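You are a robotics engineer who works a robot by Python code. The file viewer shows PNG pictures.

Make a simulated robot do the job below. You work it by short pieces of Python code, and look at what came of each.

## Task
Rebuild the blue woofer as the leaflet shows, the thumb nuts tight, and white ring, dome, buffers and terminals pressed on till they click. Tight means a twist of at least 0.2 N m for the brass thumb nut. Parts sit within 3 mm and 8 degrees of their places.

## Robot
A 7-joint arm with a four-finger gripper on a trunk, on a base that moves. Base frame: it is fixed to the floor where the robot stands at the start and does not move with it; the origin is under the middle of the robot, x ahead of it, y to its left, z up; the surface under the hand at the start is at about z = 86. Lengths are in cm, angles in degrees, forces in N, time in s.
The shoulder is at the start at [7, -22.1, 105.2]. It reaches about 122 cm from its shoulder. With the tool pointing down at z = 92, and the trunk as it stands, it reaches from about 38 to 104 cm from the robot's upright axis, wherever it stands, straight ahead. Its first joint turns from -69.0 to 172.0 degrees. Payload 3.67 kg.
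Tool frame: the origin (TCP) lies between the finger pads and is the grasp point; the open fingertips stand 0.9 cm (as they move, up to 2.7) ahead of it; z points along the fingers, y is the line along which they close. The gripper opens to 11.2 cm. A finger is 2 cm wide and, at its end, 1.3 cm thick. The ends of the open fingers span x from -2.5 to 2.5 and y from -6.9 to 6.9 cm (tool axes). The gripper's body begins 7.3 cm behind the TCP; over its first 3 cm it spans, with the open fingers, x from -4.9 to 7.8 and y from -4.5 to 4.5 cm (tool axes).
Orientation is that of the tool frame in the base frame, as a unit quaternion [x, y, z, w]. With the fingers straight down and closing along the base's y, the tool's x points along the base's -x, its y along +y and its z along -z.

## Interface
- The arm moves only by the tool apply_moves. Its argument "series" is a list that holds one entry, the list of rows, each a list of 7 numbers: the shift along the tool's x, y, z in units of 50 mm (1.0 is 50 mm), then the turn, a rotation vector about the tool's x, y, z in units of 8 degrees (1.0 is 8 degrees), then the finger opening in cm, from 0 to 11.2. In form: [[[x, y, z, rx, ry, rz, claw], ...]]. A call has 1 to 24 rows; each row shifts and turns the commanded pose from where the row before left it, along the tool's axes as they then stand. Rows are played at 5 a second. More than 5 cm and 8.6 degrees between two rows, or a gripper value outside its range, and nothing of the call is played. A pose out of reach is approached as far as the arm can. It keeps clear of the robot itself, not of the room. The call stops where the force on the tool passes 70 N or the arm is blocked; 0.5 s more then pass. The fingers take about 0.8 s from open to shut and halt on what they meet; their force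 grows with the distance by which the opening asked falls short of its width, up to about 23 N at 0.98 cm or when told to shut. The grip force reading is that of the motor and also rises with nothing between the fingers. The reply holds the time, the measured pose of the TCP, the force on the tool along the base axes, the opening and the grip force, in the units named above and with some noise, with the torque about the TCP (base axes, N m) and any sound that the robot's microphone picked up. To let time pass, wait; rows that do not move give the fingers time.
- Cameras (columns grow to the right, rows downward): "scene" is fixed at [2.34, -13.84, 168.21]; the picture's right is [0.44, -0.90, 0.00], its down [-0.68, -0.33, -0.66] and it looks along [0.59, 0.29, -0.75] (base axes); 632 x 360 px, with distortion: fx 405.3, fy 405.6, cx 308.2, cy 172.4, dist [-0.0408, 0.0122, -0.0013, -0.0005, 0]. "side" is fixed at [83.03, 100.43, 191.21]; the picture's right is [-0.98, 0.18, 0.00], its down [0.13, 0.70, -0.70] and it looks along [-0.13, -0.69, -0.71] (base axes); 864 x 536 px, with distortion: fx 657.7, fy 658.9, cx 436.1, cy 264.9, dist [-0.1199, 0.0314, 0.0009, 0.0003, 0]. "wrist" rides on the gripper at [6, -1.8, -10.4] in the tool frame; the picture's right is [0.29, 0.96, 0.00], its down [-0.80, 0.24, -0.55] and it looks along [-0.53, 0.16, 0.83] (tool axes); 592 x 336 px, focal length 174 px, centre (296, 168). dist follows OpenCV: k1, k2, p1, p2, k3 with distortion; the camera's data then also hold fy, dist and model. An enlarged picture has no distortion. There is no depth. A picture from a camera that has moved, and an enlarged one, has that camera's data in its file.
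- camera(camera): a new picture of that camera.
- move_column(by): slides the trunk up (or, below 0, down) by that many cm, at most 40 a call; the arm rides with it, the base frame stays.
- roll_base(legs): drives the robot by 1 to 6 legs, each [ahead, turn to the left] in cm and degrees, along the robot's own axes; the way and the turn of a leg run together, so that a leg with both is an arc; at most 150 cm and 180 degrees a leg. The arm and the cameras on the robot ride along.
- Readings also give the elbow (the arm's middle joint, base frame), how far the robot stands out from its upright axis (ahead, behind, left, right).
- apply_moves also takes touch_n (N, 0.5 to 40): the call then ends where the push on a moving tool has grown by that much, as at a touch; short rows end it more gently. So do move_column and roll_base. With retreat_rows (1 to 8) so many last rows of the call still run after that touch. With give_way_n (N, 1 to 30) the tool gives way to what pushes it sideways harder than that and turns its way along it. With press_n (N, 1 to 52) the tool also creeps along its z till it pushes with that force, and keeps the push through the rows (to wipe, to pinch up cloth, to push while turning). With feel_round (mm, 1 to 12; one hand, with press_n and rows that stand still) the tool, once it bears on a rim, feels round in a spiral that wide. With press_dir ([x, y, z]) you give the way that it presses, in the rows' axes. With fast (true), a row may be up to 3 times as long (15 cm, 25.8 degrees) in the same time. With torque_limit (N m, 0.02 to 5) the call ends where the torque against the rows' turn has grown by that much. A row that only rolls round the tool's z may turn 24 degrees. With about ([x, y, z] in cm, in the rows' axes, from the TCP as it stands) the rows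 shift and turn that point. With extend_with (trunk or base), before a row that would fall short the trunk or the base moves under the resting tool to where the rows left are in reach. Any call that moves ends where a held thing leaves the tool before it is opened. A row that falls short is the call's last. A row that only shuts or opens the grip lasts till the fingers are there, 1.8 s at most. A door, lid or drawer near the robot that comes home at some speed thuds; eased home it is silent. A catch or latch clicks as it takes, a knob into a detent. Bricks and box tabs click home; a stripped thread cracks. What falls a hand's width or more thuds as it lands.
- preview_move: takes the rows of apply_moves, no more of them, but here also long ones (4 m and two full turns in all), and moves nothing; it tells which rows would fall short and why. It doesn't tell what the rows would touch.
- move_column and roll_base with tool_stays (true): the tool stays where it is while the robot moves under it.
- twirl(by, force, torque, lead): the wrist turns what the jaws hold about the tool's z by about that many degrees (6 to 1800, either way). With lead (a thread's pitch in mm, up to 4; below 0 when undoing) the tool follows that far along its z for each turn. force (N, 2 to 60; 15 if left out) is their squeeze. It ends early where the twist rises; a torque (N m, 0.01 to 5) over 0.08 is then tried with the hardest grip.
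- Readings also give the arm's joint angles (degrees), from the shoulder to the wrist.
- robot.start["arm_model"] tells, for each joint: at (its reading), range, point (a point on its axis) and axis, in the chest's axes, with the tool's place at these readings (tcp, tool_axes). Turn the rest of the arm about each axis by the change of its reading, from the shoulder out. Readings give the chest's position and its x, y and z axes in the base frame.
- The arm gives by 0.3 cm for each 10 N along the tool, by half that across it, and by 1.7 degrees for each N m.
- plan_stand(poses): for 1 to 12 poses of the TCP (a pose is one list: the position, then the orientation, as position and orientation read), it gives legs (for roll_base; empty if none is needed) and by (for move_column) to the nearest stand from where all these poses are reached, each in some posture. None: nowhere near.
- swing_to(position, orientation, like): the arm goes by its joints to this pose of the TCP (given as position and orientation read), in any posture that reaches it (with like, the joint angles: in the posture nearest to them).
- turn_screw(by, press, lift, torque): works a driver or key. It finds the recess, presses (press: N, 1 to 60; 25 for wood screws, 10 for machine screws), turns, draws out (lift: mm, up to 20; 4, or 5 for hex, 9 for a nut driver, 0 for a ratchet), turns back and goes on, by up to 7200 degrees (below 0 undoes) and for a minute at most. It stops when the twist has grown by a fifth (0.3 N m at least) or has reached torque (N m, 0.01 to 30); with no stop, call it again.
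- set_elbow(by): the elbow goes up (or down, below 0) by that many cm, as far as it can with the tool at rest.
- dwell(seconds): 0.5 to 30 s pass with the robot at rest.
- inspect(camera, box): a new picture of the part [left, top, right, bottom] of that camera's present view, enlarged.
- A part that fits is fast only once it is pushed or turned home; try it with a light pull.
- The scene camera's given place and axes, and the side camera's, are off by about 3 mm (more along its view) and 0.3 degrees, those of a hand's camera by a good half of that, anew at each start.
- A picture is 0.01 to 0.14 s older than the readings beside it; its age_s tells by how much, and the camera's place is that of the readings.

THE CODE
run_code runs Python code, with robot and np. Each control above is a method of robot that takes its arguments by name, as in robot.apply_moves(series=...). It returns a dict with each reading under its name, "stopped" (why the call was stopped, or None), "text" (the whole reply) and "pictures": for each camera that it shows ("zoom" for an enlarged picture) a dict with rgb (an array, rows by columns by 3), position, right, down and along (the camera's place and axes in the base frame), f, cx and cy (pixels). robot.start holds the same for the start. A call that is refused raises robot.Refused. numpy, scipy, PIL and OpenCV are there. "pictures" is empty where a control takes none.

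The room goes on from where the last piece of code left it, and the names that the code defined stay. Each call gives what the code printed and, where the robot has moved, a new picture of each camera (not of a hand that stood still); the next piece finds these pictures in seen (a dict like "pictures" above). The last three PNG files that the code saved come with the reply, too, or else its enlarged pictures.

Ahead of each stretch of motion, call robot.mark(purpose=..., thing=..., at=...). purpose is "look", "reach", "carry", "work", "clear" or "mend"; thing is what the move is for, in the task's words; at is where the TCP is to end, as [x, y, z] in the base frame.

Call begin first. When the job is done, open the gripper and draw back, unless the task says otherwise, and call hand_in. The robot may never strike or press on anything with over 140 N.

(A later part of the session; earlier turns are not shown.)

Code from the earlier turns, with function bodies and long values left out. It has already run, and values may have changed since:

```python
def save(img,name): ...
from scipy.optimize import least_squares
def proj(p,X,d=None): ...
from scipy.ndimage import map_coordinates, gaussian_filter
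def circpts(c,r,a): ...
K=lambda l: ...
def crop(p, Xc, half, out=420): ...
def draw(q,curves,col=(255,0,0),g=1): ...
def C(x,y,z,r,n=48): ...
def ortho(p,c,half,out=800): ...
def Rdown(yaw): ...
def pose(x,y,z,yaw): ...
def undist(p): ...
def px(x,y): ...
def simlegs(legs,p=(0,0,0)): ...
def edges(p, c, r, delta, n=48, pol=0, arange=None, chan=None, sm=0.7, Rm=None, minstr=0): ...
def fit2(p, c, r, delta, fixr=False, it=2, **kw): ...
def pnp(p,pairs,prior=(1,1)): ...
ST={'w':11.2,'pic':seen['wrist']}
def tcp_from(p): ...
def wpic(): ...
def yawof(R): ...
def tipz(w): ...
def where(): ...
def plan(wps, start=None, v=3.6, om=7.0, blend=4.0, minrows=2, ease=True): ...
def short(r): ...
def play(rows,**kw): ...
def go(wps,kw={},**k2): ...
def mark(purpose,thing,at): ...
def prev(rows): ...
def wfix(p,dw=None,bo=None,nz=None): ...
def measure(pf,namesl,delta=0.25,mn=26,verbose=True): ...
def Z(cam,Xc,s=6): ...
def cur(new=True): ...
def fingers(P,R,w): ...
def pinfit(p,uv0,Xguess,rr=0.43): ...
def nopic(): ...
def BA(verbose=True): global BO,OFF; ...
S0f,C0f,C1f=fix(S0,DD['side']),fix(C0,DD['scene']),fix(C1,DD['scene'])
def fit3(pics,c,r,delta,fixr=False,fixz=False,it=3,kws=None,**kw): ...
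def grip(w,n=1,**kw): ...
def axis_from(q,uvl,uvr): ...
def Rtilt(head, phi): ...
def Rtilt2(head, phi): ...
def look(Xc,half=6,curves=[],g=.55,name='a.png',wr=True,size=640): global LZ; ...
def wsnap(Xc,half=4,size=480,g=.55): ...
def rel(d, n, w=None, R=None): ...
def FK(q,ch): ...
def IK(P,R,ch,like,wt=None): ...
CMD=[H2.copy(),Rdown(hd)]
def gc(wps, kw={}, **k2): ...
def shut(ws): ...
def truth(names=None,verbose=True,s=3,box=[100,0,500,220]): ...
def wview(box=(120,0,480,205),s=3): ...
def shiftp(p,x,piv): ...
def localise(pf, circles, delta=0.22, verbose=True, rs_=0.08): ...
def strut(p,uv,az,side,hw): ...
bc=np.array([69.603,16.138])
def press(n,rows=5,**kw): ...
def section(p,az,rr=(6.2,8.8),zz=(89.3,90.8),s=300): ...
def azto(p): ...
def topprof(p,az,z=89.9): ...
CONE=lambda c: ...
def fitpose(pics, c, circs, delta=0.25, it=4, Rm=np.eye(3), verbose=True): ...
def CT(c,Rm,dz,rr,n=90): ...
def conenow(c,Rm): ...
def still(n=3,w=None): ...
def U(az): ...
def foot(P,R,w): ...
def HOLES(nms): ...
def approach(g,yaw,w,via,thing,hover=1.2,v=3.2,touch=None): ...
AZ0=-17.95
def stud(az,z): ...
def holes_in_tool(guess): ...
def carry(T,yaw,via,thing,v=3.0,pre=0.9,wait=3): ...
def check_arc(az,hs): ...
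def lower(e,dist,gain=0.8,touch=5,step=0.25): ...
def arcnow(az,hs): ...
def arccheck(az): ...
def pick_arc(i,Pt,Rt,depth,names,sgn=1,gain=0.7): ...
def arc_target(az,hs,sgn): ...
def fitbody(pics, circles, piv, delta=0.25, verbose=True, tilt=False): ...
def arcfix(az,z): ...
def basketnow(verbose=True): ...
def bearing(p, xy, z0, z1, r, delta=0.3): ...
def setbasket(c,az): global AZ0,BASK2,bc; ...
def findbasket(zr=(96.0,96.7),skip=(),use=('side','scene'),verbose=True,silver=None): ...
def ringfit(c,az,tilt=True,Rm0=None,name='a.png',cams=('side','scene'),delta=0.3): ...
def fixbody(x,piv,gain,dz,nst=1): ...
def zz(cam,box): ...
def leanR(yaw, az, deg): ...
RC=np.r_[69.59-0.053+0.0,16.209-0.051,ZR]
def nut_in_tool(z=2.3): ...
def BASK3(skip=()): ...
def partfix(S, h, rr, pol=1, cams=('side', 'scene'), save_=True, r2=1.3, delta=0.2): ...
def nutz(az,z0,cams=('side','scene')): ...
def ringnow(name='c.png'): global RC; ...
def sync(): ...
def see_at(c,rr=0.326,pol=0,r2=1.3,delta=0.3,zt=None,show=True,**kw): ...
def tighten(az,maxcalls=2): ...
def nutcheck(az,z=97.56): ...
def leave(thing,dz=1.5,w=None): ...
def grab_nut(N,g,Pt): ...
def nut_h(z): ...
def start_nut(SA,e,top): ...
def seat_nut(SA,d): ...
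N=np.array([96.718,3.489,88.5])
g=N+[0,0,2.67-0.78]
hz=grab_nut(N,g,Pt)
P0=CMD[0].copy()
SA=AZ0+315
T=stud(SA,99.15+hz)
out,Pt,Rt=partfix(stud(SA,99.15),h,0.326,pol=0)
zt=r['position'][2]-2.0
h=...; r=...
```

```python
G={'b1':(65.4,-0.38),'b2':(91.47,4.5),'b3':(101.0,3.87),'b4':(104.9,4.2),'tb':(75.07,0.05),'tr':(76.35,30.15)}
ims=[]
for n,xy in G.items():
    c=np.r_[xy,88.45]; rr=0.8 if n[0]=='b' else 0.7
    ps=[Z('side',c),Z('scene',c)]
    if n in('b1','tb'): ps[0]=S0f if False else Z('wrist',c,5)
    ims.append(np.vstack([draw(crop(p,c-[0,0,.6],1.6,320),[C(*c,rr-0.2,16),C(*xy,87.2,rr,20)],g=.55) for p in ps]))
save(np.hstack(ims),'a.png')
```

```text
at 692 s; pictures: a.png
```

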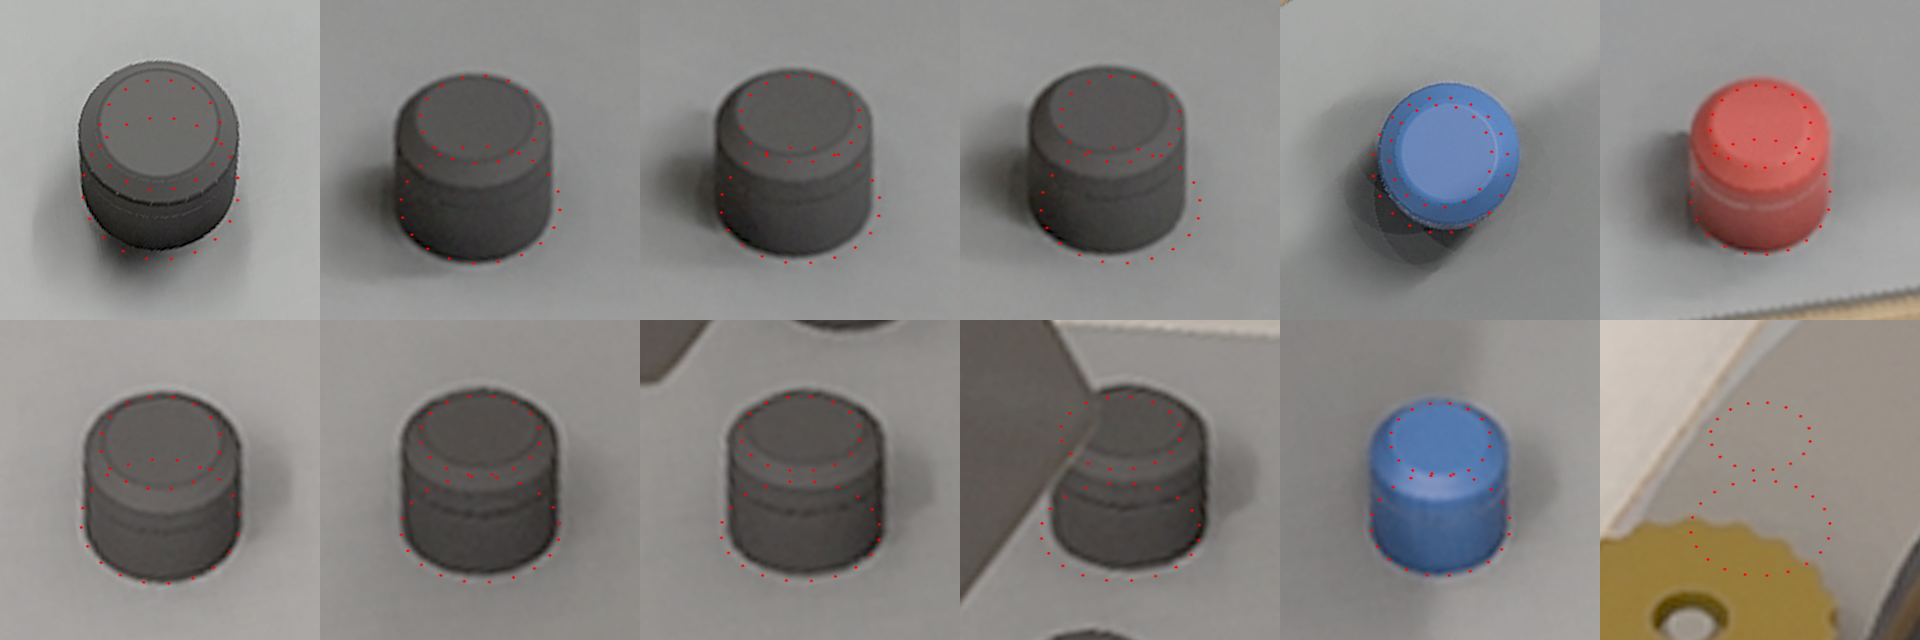

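```python
from scipy.spatial import ConvexHull
def cap_pts(top,Rr,Ht,ch=0.2,n=72):
    a=np.linspace(0,2*np.pi,n,endpoint=False); top=np.array(top,float)
    return np.vstack([circpts(top,Rr-ch,a),circpts(top-[0,0,ch],Rr,a),circpts(top-[0,0,Ht],Rr,a)])
def hull_sd(p,X,uv):
    H_=ConvexHull(proj(p,X)); return (uv@H_.equations[:,:2].T+H_.equations[:,2]).max(1)
def capfit(pics,top,Rr,Ht,free=(1,1,1,0,0),delta=0.25,ch=0.2,it=4,verbose=True):
    x=np.r_[top,Rr,Ht].astype(float); x0=x.copy(); free=np.array(free,bool)
    for k in range(it):
        E=[]
        for p in pics:
            uv=proj(p,cap_pts(x[:3],x[3],x[4],ch)); H_=ConvexHull(uv); V=uv[H_.vertices]; V=np.vstack([V,V[:1]])
            L=np.r_[0,np.cumsum(np.linalg.norm(np.diff(V,axis=0),axis=1))]; t=np.linspace(0,L[-1],70,endpoint=False)
            f=lambda t:np.stack([np.interp(t%L[-1],L,V[:,j]) for j in(0,1)],1)
            Q=f(t); Tn=f(t+1)-f(t-1); Tn/=np.linalg.norm(Tn,axis=1,keepdims=True); Nn=np.stack([Tn[:,1],-Tn[:,0]],1); Nn*=np.sign(((Q-Q.mean(0))*Nn).sum(1))[:,None]
            sc=p['f']/((x[:3]-p['position'])@p['along']); im=gaussian_filter(p['rgb'].astype(np.float32),(0.8,0.8,0))
            s=np.arange(-delta*sc-1,delta*sc+1.01,0.25); out=[]
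            for q,n_ in zip(Q,Nn):
                W=q+s[:,None]*n_; v=np.stack([map_coordinates(im[...,j],[W[:,1],W[:,0]],order=1,mode='nearest') for j in range(3)],1)
                g_=np.linalg.norm(v[6:]-v[:-6],axis=1); j=int(np.argmax(g_))
                if 0<j<len(g_)-1 and g_[j]>4:
                    lo,hi=max(j-4,0),min(j+5,len(g_)); w_=np.clip(g_[lo:hi]-0.6*g_[j],0,None); out.append(q+(s[3:-3][lo:hi]@w_/w_.sum())*n_)
            if out: E.append((p,np.array(out),sc))
        def rs(y):
            z=x.copy(); z[free]=y; X=cap_pts(z[:3],z[3],z[4],ch)
            return np.concatenate([hull_sd(p,X,uv)/sc for p,uv,sc in E])
        s_=least_squares(rs,x[free],loss='cauchy',f_scale=0.04 if k==0 else 0.015,diff_step=None); x[free]=s_.x; delta=max(delta*0.6,0.06)
    if verbose: print(x,'inl',int((abs(s_.fun)<.025).sum()),'/',len(s_.fun))
    return x
PT={}
for n in('b2','b3'):
    c=np.r_[G[n],88.45]; PT[n]=capfit([Z('side',c),Z('scene',c)],c,0.8,1.25,free=(1,1,1,1,1))
for n,cams in(('b1',['scene']),('b4',['side','scene']),('tb',['scene']),('tr',['side'])):
    c=np.r_[G[n],88.45 if n[0]=='b' else 88.5]; PT[n]=capfit([Z(cn,c) for cn in cams],c,0.8 if n[0]=='b' else .7,1.25 if n[0]=='b' else 1.3,free=(1,1,0,1,1))
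```

```text
[91.542  4.523 88.495  0.793  1.291] inl 140 / 140
[101.079   3.827  88.489   0.794   1.287] inl 140 / 140
[65.429 -0.396 88.45   0.795  1.287] inl 70 / 70
[105.058   4.136  88.45    0.798   1.238] inl 110 / 126
[75.038  0.057 88.5    0.694  1.281] inl 70 / 70
[76.355 30.153 88.5    0.689  1.297] inl 70 / 70
at 692 s; pictures: 1405_zoom.png, 1406_zoom.png, 1407_zoom.png
```

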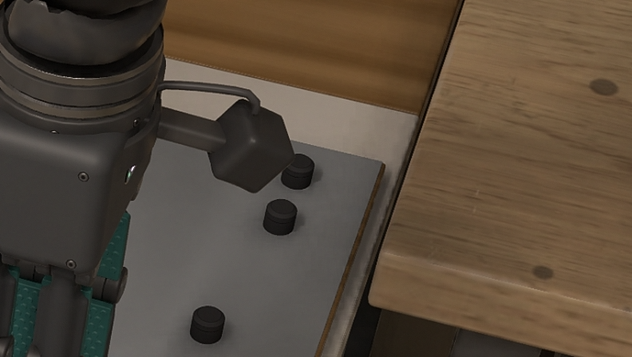

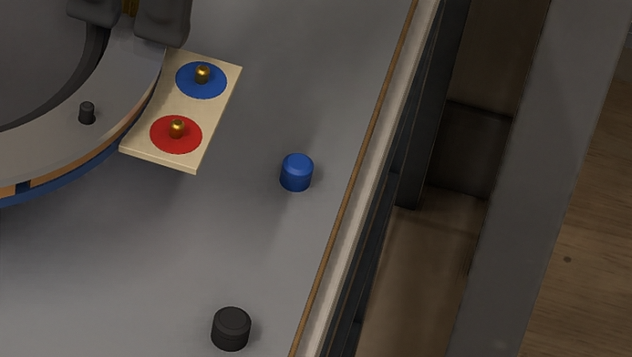

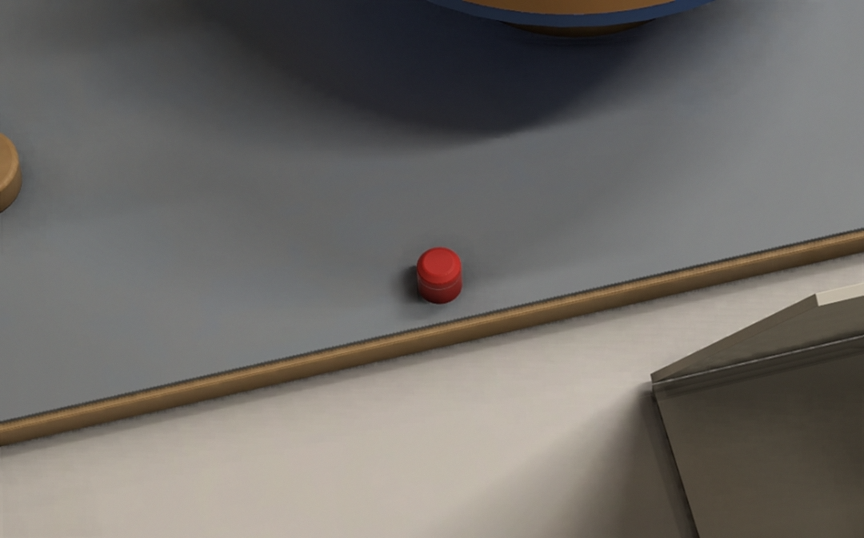

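```python
def cap_goal(c,yaw,sx=1.5,depth=0.85):
    return np.r_[c[:2],88.5]-Rdown(yaw).apply([sx,0,0])+[0,0,2.63-depth]
def see_cap(c,Rr,zt=None,free=(1,1,0,0,0)):
    P,R=cur(); p=Z('wrist',c,4)
    if zt is None: zt=(P[2]+ST['r']['position'][2]+CMD[0][2])/3
    c=np.array(c[:3],float); c2=c+[0,0,P[2]-zt]
    o=capfit([p],c2,Rr,1.29,free=free,delta=0.35); d=o[:3]-c
    o2=capfit([p],o[:3],Rr,1.29,free=(1,1,1,0,0),delta=0.1,verbose=False)
    print('true TCP',P-d,'CMD',CMD[0],'in tool',R.inv().apply(c-(P-d)),'free z',R.inv().apply(o2[:3]-P))
    save(draw(crop(p,c,3,800),[C(*o[:3],Rr-.2,16),C(*(o[:3]-[0,0,1.29]),Rr,24)]+fingers(P,R,ST['w']),g=.6),'b.png')
    return P-d,R
P0=leave('brass thumb nut',w=3.3)
B=np.r_[PT['b2'][:2],88.495]; YB=86; g=cap_goal(B,YB)
mark('reach','buffer',g)
gc([(P0+[0.4,0,3.0],92,3.2),(np.r_[g[:2]+[-3,0.3],100.5],YB,2.6),(g+[0,0,4.5],YB,2.5),(g+[0,0,1.2],None,2.5)],v=3.0,blend=2.5)
play(still(2))
Pt,Rt=see_cap(B,0.795)
findbasket(zr=(96.4,96.8),skip=(1,3,5,7)); x=ringnow()
ims=[]
for k in range(4):
    S=stud(AZ0+45+90*k,97.56); ps=[Z('side',S),Z('scene',S)]
    o=fit3(ps,S,0.326,0.12,n=40,pol=1,fixr=True,chan=[1,0.5,-1.5]); print('nut',k,o[0][:3]-S+[0,0,97.56],o[1:])
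    ims.append(np.vstack([draw(crop(p,S-[0,0,.6],2.2,400),[C(*S,.326,12)],g=.6) for p in ps]))
save(np.hstack(ims),'a.png')
```

```text
t: 693.1 | position: [73.58, 7.69, 101.32] | wrist_force: [0.3, 0.3, -0.4] | torque: [0.0, 0.02, 0.01] | grip_width: 3.3 | grasp_force: 0.0 | joint angles: [156.8, 4.9, -4.8, 115.2, -3.7, -41.0, -10.9] | joints allow a turn about the tool's z of: [90.0, -210.0]
t: 695.8 | position: [91.53, 6.06, 91.28] | wrist_force: [0.8, 0.2, -0.1] | torque: [0.03, 0.03, 0.02] | grip_width: 2.53 | grasp_force: 0.0 | joint angles: [147.9, 16.9, -16.6, 110.0, -8.4, -35.0, -16.2] | joints allow a turn about the tool's z of: [250.0, -200.0]
t: 696.2 | position: [91.56, 6.07, 91.24] | wrist_force: [0.3, -0.1, -0.3] | mean force: [-0.01, 0.13, -0.11] | torque: [-0.01, -0.02, -0.01] | grip_width: 2.53 | grasp_force: 0.0 | joint angles: [147.8, 17.0, -16.6, 110.0, -8.4, -35.0, -16.3] | joints allow a turn about the tool's z of: [250.0, -200.0]
[91.58   4.534 88.455  0.795  1.29 ] inl 66 / 68
true TCP [91.524  6.019 91.34 ] CMD [91.646  6.02  91.48 ] in tool [ 1.472 -0.135  2.854] free z [ 1.463 -0.131  2.88 ]
basket [69.547 16.077] az -19.50 n 21 inl 21 med 0.005
body shift [-0.001  0.002  0.005] turn [-0.003  0.054 -0.   ] inliers 385 / 398
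ring [69.498 16.014 96.277]
nut 0 [ 0.007 -0.009 97.549] (0.002, 81)
nut 1 [ 0.012  0.009 97.557] (0.002, 82)
nut 2 [-0.002  0.006 97.556] (0.003, 82)
nut 3 [-0.006 -0.003 97.562] (0.003, 81)
at 696 s; pictures: scene, wrist, side, b.png, a.png
```

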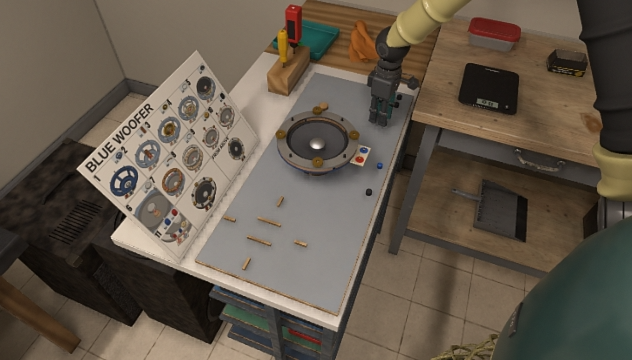

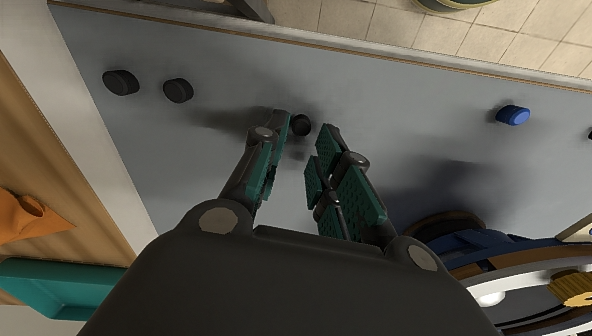

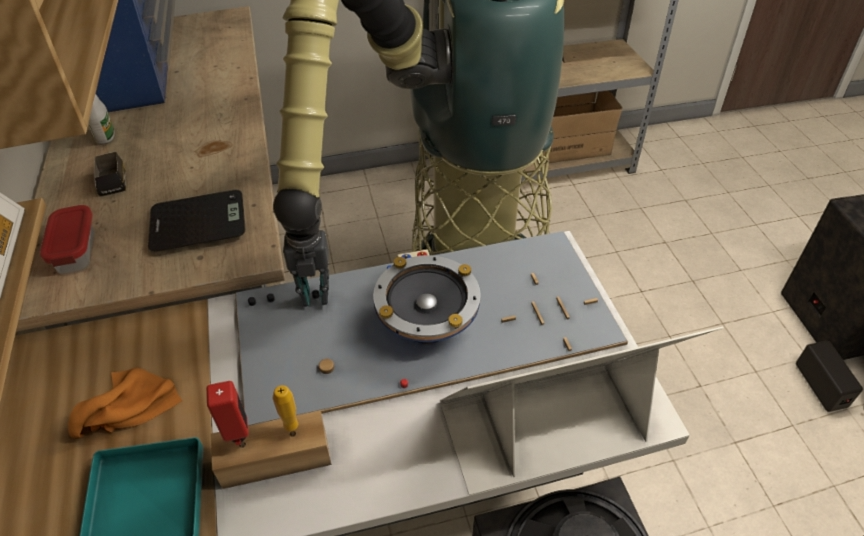

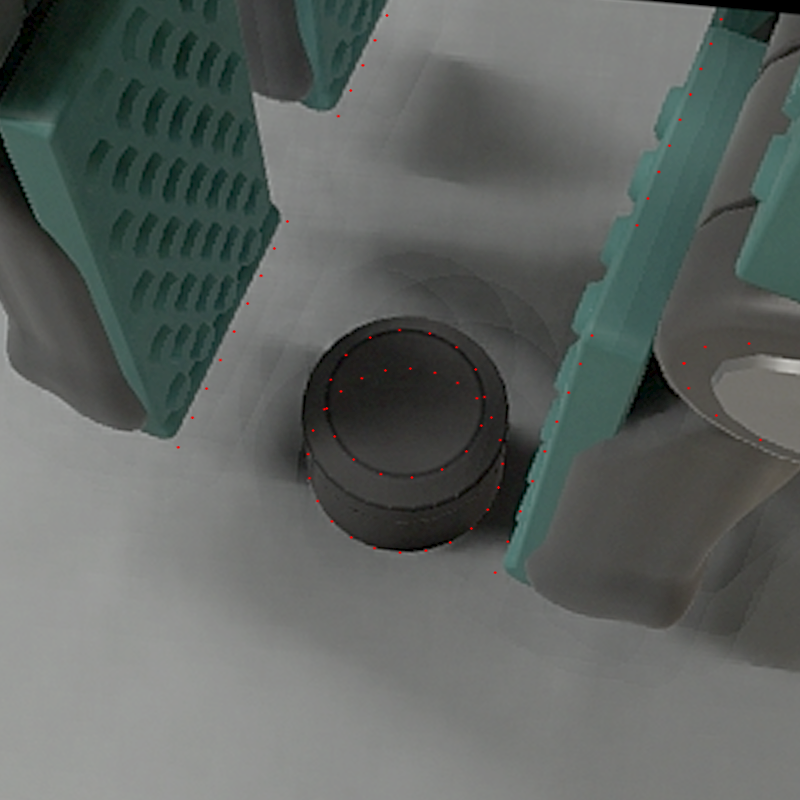

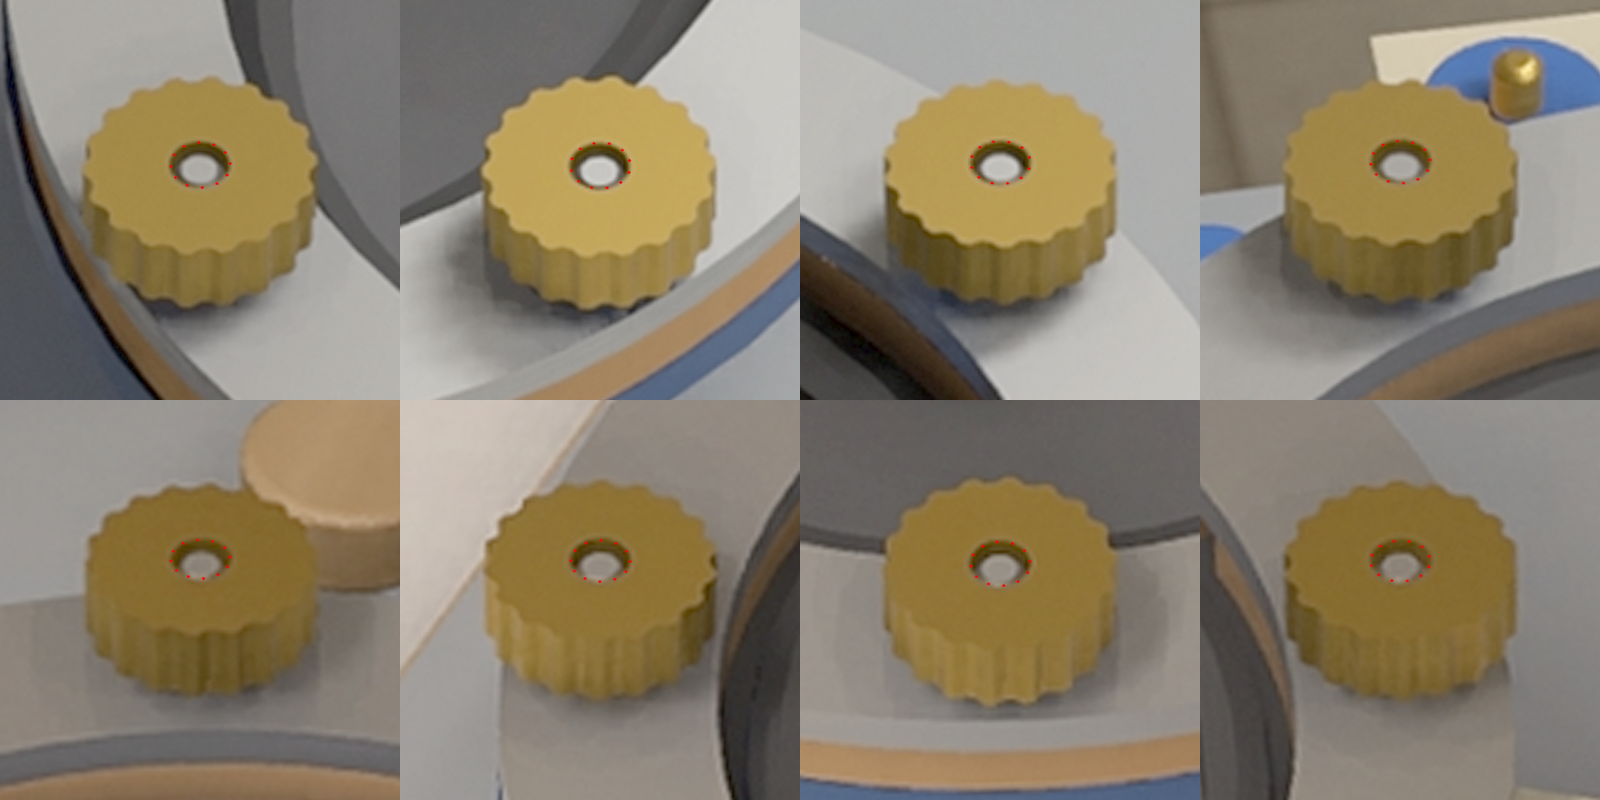

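```python
def grab_cap(B,g,Pt,Rr,sx=1.5):
    CMD[0]=CMD[0]+0.55*(Pt-CMD[0])
    r=gc([(g,None,ST['w'])],v=0.25,minrows=2,ease=False,kw=dict(touch_n=4)); assert not r['stopped']
    Pt,Rt=see_cap(B,Rr); e=(g-Pt)[:2]; assert np.linalg.norm(e)<0.3
    d=2*Rr
    r=play(rel([0.6*e[0],0.6*e[1],0],1,w=d+0.5,R=CMD[1]))
    r=shut([d+0.15,d-0.2,d-0.6,max(d-1.2,0)]); assert d-0.4<r['grip_width']<d+0.1
    CMD[0]=np.r_[g[:2],Pt[2]]; return Pt[2]-B[2]
def cap_h(z,Rr,sx=1.5,name='b.png'):
    # top face and chamfer rim of the held cap, in the tool
    P,R=cur(); c=P+R.apply([sx,0,z]); p=Z('wrist',c,5)
    o=fit3([p],c,Rr-0.2,0.14,n=60,pol=0,fixr=True,fixz=True,it=4); h=R.inv().apply(o[0][:3]-P)
    o2=fit3([p],o[0][:3],Rr-0.2,0.05,n=60,pol=0,fixr=True); print('cap in tool',h,o[1:],'free z',R.inv().apply(o2[0][:3]-P))
    c=o[0][:3]; save(draw(crop(p,c,2,700),[C(*c,Rr-.2,16),C(*(c-[0,0,.2]),Rr,24),C(*(c-[0,0,1.29]),Rr,24)],g=.55),name); return h
hz=grab_cap(B,g,Pt,0.795)
h=cap_h(hz,0.795)
look(B,3,[C(*B,0.6,16),C(*(B-[0,0,1.29]),0.795,24)],size=700,wr=False)
```

```text
t: 697.9 | position: [91.83, 6.01, 90.39] | wrist_force: [-0.2, -0.4, -0.9] | torque: [0.01, -0.01, -0.01] | grip_width: 2.53 | grasp_force: 0.1 | joint angles: [147.0, 17.3, -16.6, 109.9, -8.5, -34.2, -16.4] | joints allow a turn about the tool's z of: [250.0, -200.0]
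[91.546  4.443 88.53   0.795  1.29 ] inl 52 / 58
true TCP [91.741  6.008 90.352] CMD [91.646  6.02  90.28 ] in tool [1.485 0.081 1.866] free z [1.463 0.09  1.926]
t: 698.4 | position: [91.8, 5.99, 90.34] | wrist_force: [0.5, 0.9, -0.5] | torque: [0.01, 0.0, -0.02] | grip_width: 2.08 | grasp_force: 0.1 | joint angles: [147.1, 17.3, -16.6, 110.0, -8.5, -34.2, -16.4] | joints allow a turn about the tool's z of: [250.0, -200.0]
t: 699.5 | position: [91.76, 6.04, 90.31] | wrist_force: [-1.2, 0.2, 0.2] | mean force: [-0.02, 0.06, 0.71] | torque: [-0.03, 0.04, 0.03] | grip_width: 1.58 | grasp_force: 23.2 | joint angles: [147.0, 17.2, -16.6, 110.0, -8.5, -34.1, -16.3] | joints allow a turn about the tool's z of: [250.0, -200.0]
cap in tool [ 1.469 -0.026  1.857] (0.011, 55) free z [1.398 0.006 2.039]
at 700 s; pictures: scene, wrist, side, b.png, a.png
```

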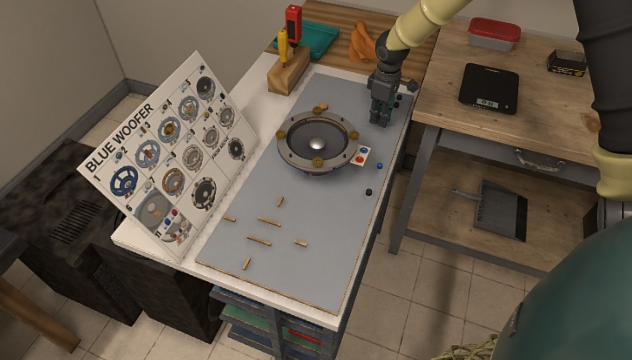

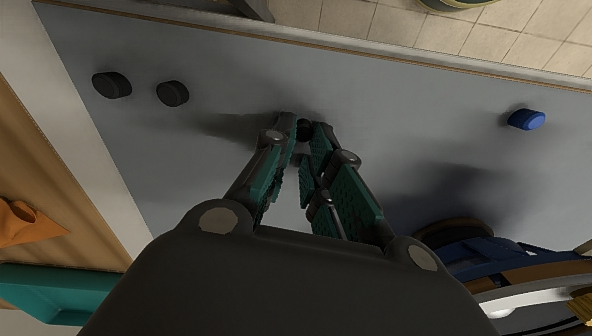

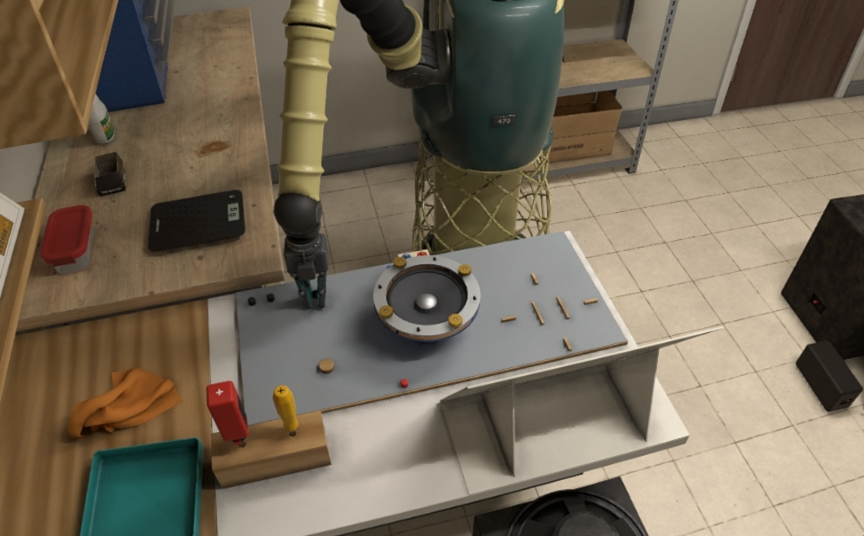

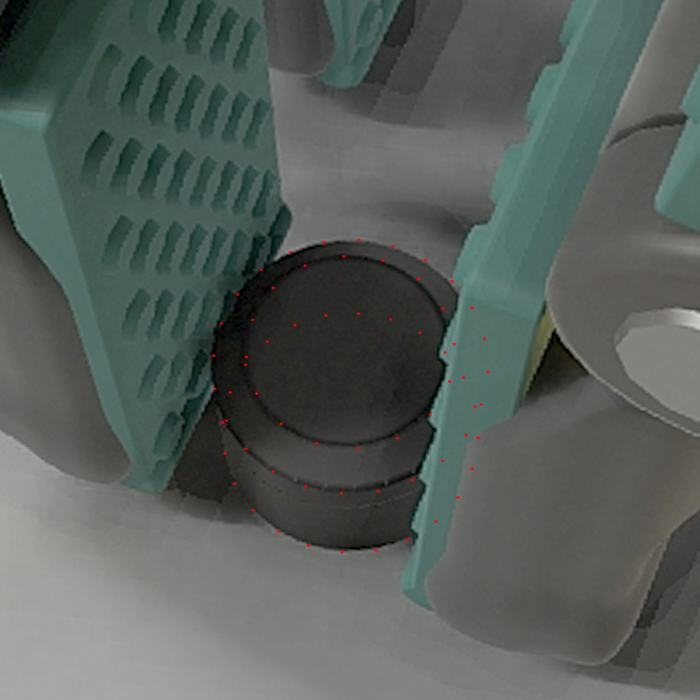

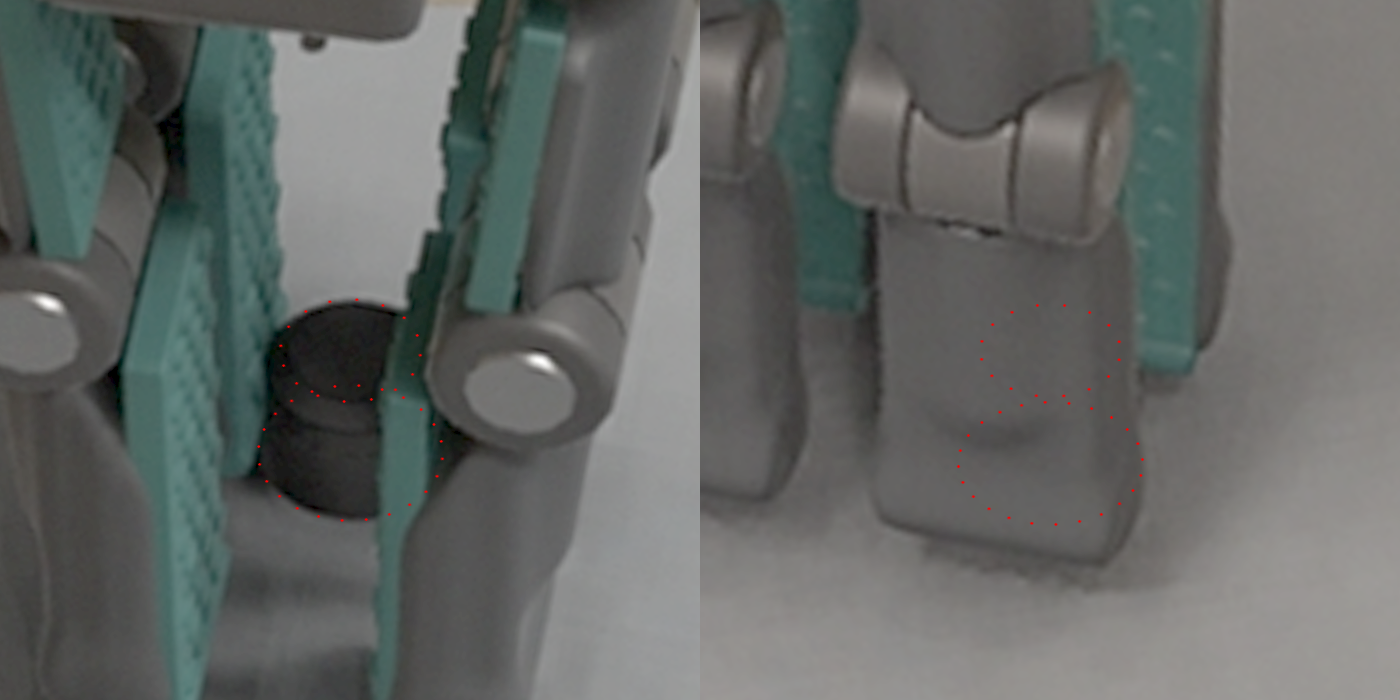

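```python
def cap_target(S,h,yaw): return np.array(S,float)-Rdown(yaw).apply(h)
def capfix(S,h,Rr,cams=('side','scene')):
    wpic(); pf=wview((60,0,592,260),3); pq,Pt,Rt=localise(pf,BASK3()[:2],delta=0.3)
    c=Pt+Rt.apply(h); print('by wrist',c-S); ims=[]
    for cn in cams:
        p=Z(cn,c); o=fit2(p,c,Rr-0.2,0.15,pol=0,n=40,fixr=True)
        o2=capfit([p],c,Rr,1.29,free=(1,1,0,0,0),delta=0.2)
        print('by',cn,'top',None if not o else (o[0]-S,o[3]),'outline',o2[:3]-S)
        ims.append(draw(crop(p,c-[0,0,1.0],2.4,640),[C(*c,Rr-.2,12),C(*(c-[0,0,1.29]),Rr,24),np.array([[S[0],S[1],z] for z in np.linspace(S[2]-3,S[2]+1,30)])],g=.5))
    ims.append(draw(crop(pq,np.r_[bc,96.3],15,640),[C(*RC,7.95,80),C(*RC,10.38,90)]+[C(*b[0],.2,8) for b in BASK3()[2:]],g=.7))
    save(np.hstack(ims),'a.png'); return c-S
SA=AZ0+90; S=stud(SA,98.66); T=cap_target(S,h,82); P0=CMD[0].copy()
r=carry(T,82,[(P0+[0,0,2.5],None,None),(np.r_[P0[:2]+[-3,3],102.0],None,None),(np.r_[T[:2]+[1.8,-1.0],102.6],82,None)],'buffer',v=3.0,pre=0.8)
h=cap_h(hz,0.795)
e=capfix(S,h,0.795)
```

```text
t: 702.8 | position: [73.06, 26.38, 101.35] | wrist_force: [-0.9, -0.5, -1.4] | torque: [0.01, -0.02, -0.01] | grip_width: 1.58 | grasp_force: 22.8 | joint angles: [140.3, 1.4, -3.9, 86.0, 1.9, -54.5, -1.4] | joints allow a turn about the tool's z of: [100.0, -210.0]
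t: 704.3 | position: [73.11, 26.47, 100.61] | wrist_force: [0.5, 0.2, -0.6] | mean force: [-0.18, -0.09, -0.33] | torque: [0.0, 0.02, 0.03] | grip_width: 1.58 | grasp_force: 22.6 | joint angles: [139.9, 1.4, -3.9, 86.3, 1.9, -53.7, -1.4] | joints allow a turn about the tool's z of: [110.0, -210.0]
cap in tool [1.467 0.02  1.857] (0.011, 37) free z [1.518 0.004 1.717]
true TCP [ 72.968  26.202 100.659] yaw 81.93 lean [-0.08  0.05] corr [-0.045  0.011  0.111] [ 0.127 -0.004 -0.002] inliers 120 / 125
by wrist [ 0.098 -0.061  0.14 ]
[72.786 24.974 98.8    0.795  1.29 ] inl 56 / 70
by side top (array([0.098, 0.148, 0.14 ]), 20) outline [0.145 0.159 0.14 ]
[72.612 24.733 98.8    0.795  1.29 ] inl 28 / 30
by scene top (array([-0.007, -0.124,  0.14 ]), 12) outline [-0.029 -0.082  0.14 ]
at 704 s; pictures: scene, wrist, side, b.png, a.png
```

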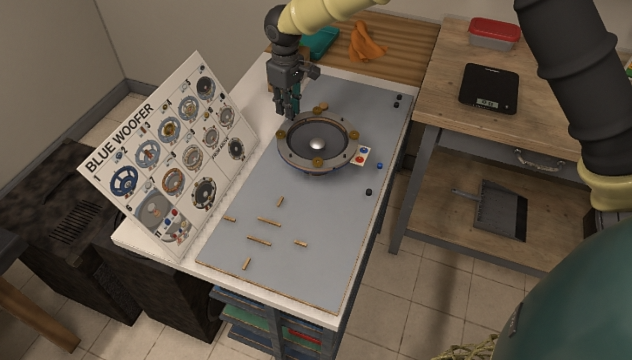

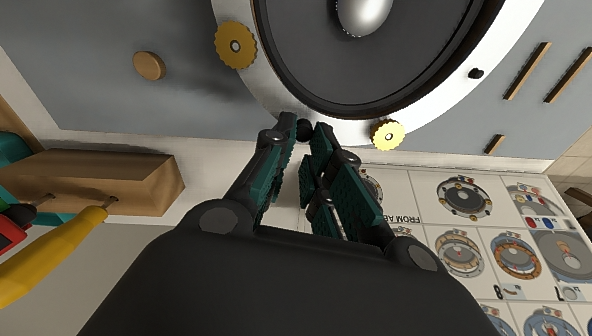

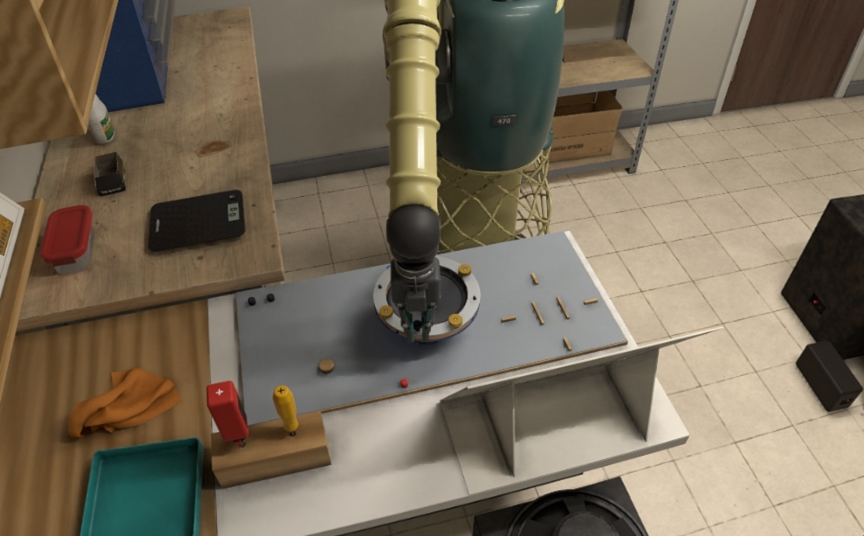

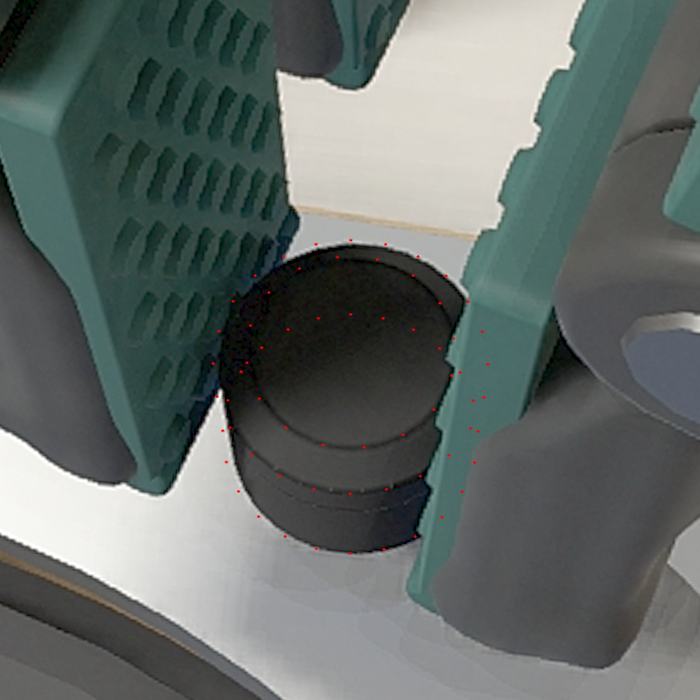

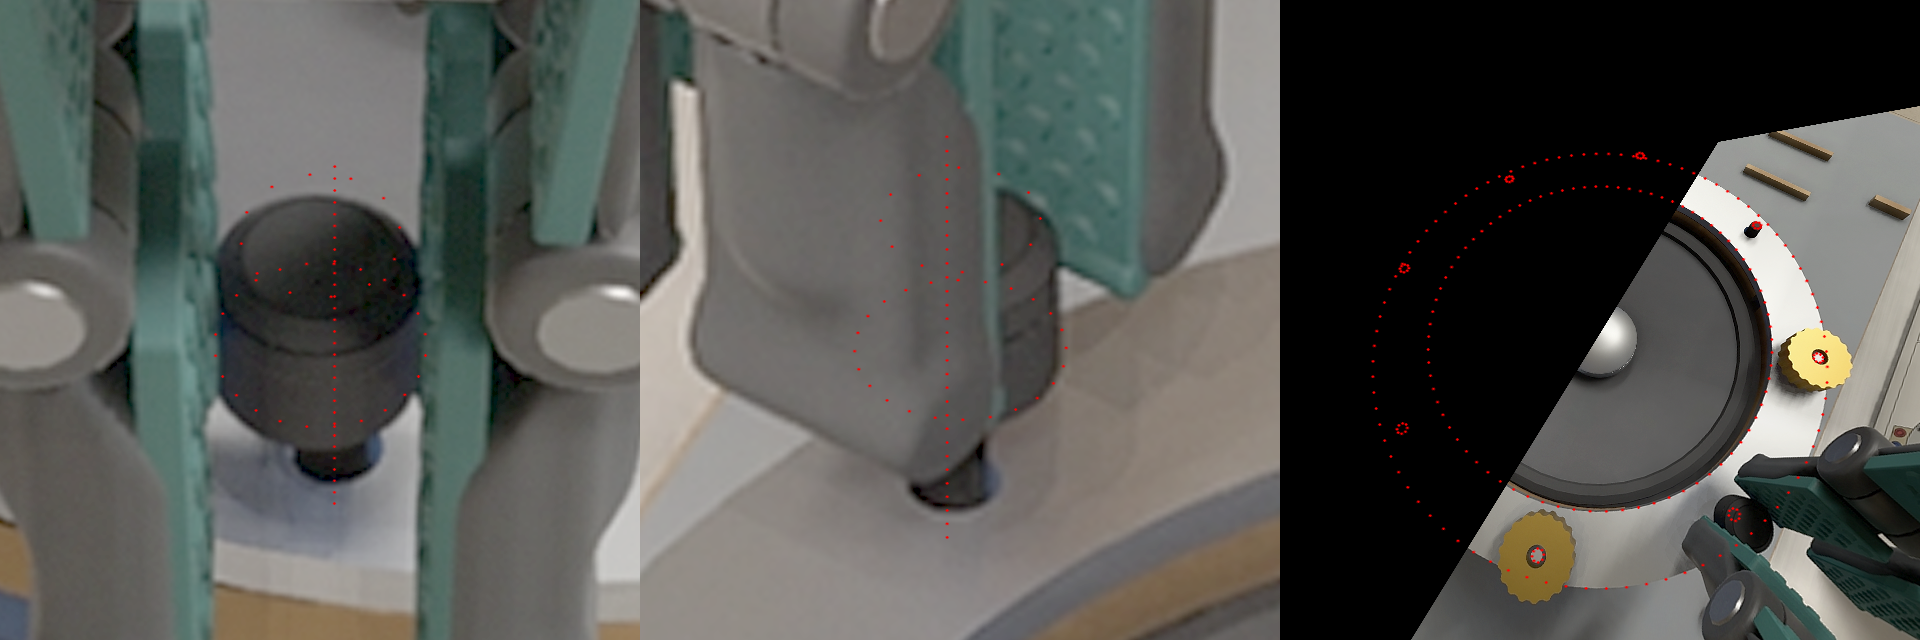

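```python
def cap3(S,Rr,guess=None,delta=0.2):
    c=np.array(S,float)+(0 if guess is None else np.array(guess)); ps=[Z('side',c),Z('scene',c)]
    o=capfit(ps,c,Rr,1.29,free=(1,1,1,0,0),delta=delta,verbose=True); c=o[:3]; print('offset',c-S)
    save(np.hstack([draw(crop(p,c-[0,0,1.0],2.4,700),[C(*c,Rr-.2,12),C(*(c-[0,0,1.29]),Rr,24),np.array([[S[0],S[1],z] for z in np.linspace(S[2]-3,S[2]+1,30)])],g=.5) for p in ps]),'a.png'); return c-S
e=cap3(S,0.795,[0.12,0.04,0],0.12)
assert np.linalg.norm(e-[0.12,0.04,0])<0.1
mark('carry','buffer',T-[0,0,1.08])
r=lower(e,0.75,gain=0.7,touch=3.5,step=0.15)
print(r['text'][-200:])
e=cap3(stud(SA,97.57),0.795,[0,0,r['position'][2]-100.61+1.09],0.2)
```

```text
[72.772 24.828 98.626  0.795  1.29 ] inl 86 / 100
offset [ 0.13   0.013 -0.034]
t: 706.0 | position: [72.81, 26.49, 99.7] | wrist_force: [0.0, 0.2, -0.3] | torque: [0.05, 0.0, -0.02] | grip_width: 1.58 | grasp_force: 22.4 | joint angles: [139.4, 1.4, -3.8, 86.6, 2.0, -53.0, -1.3] | joints allow a turn about the tool's z of: [110.0, -210.0]
, y, heading: [39.23, -55.33, 85.7]
stands out: [89.7, 28.0, 30.0, 31.8]
chest position: [39.59, -55.12, 111.06]
chest axes: [[0.0774, 0.997, -0.0003], [-0.997, 0.0774, 0.0002], [0.0002, 0.0003, 1.0]]
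[72.611 24.825 97.817  0.795  1.29 ] inl 83 / 100
offset [-0.03   0.01   0.247]
at 706 s; pictures: scene, wrist, side, a.png
```

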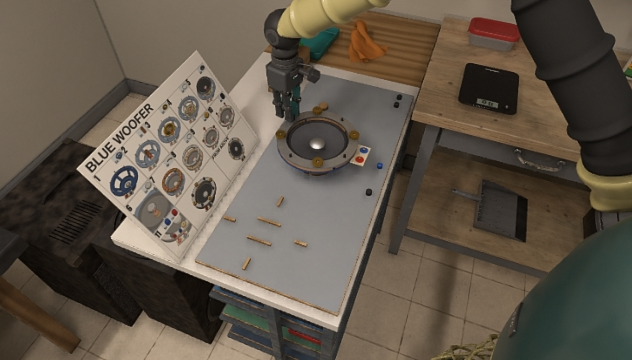

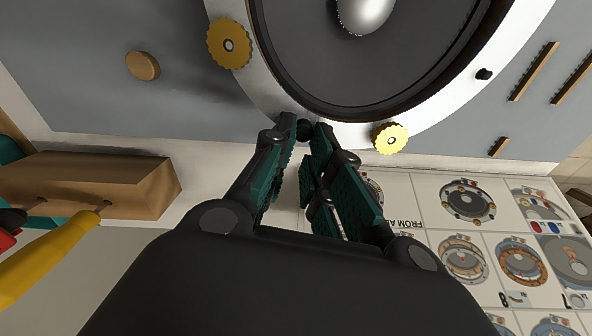

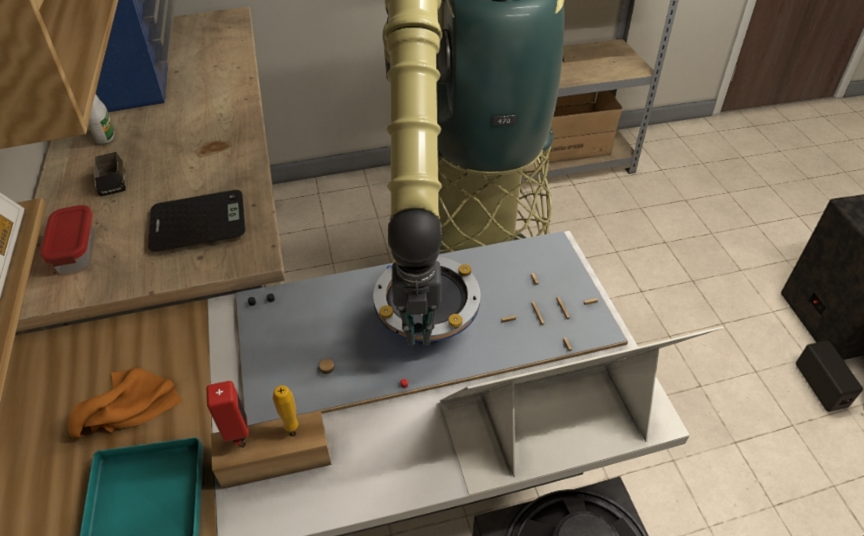

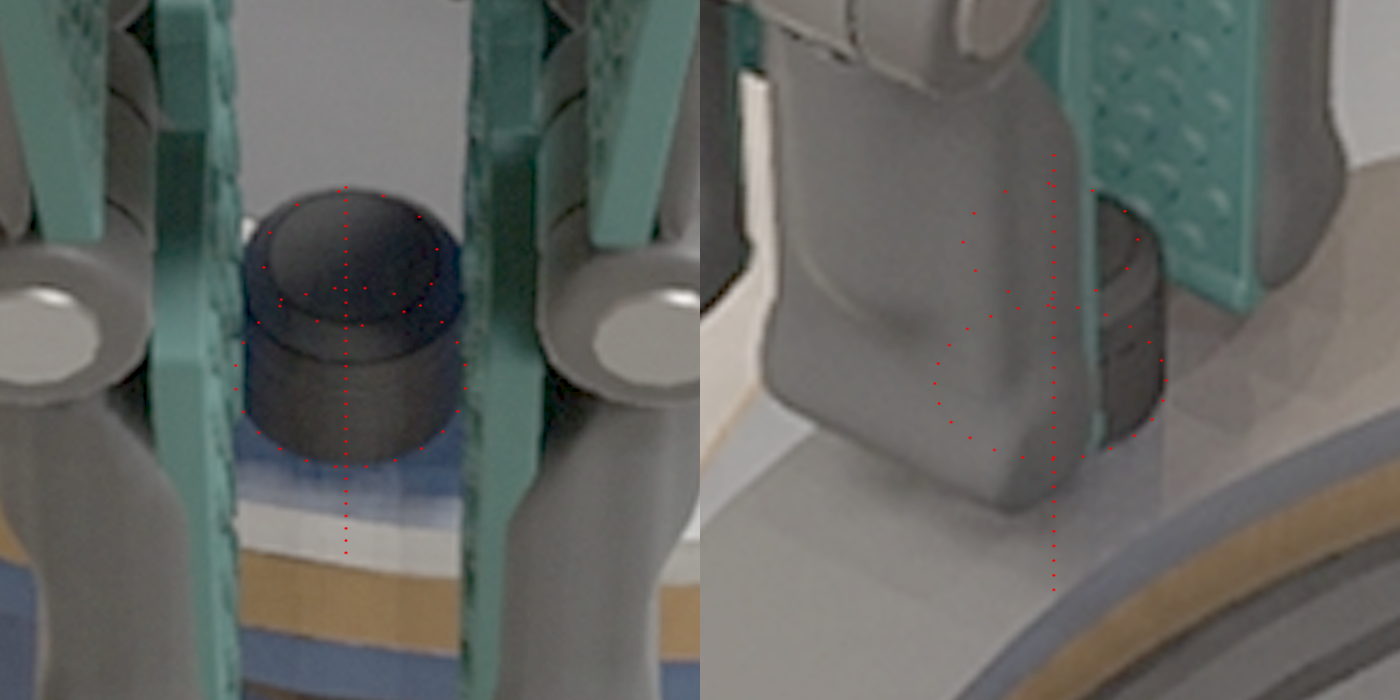

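```python
def sounds(r): return [l for l in r['text'].split('\n') if any(k in l.lower() for k in('sound','heard','click','snap','thud','crack'))]
mark('work','buffer',T-[0,0,1.08])
r=press(8,5); print(sounds(r))
e=cap3(stud(SA,97.57),0.795,[0,0,0.05],0.2); x=ringnow()
```

```text
t: 707.2 | position: [72.79, 26.27, 99.52] | wrist_force: [2.1, 0.6, 9.1] | mean force: [1.11, 0.56, 5.44] | torque: [-0.12, 0.01, -0.03] | grip_width: 1.58 | grasp_force: 23.0 | joint angles: [139.1, 1.4, -3.8, 86.5, 1.9, -52.8, -1.3] | joints allow a turn about the tool's z of: [110.0, -210.0] | heard: snap
['heard: snap']
[72.659 24.828 97.594  0.795  1.29 ] inl 77 / 98
offset [0.018 0.013 0.024]
body shift [-0.001  0.005  0.006] turn [0.038 0.074 0.   ] inliers 339 / 366
ring [69.498 16.019 96.278]
at 707 s; pictures: scene, wrist, side, a.png
```

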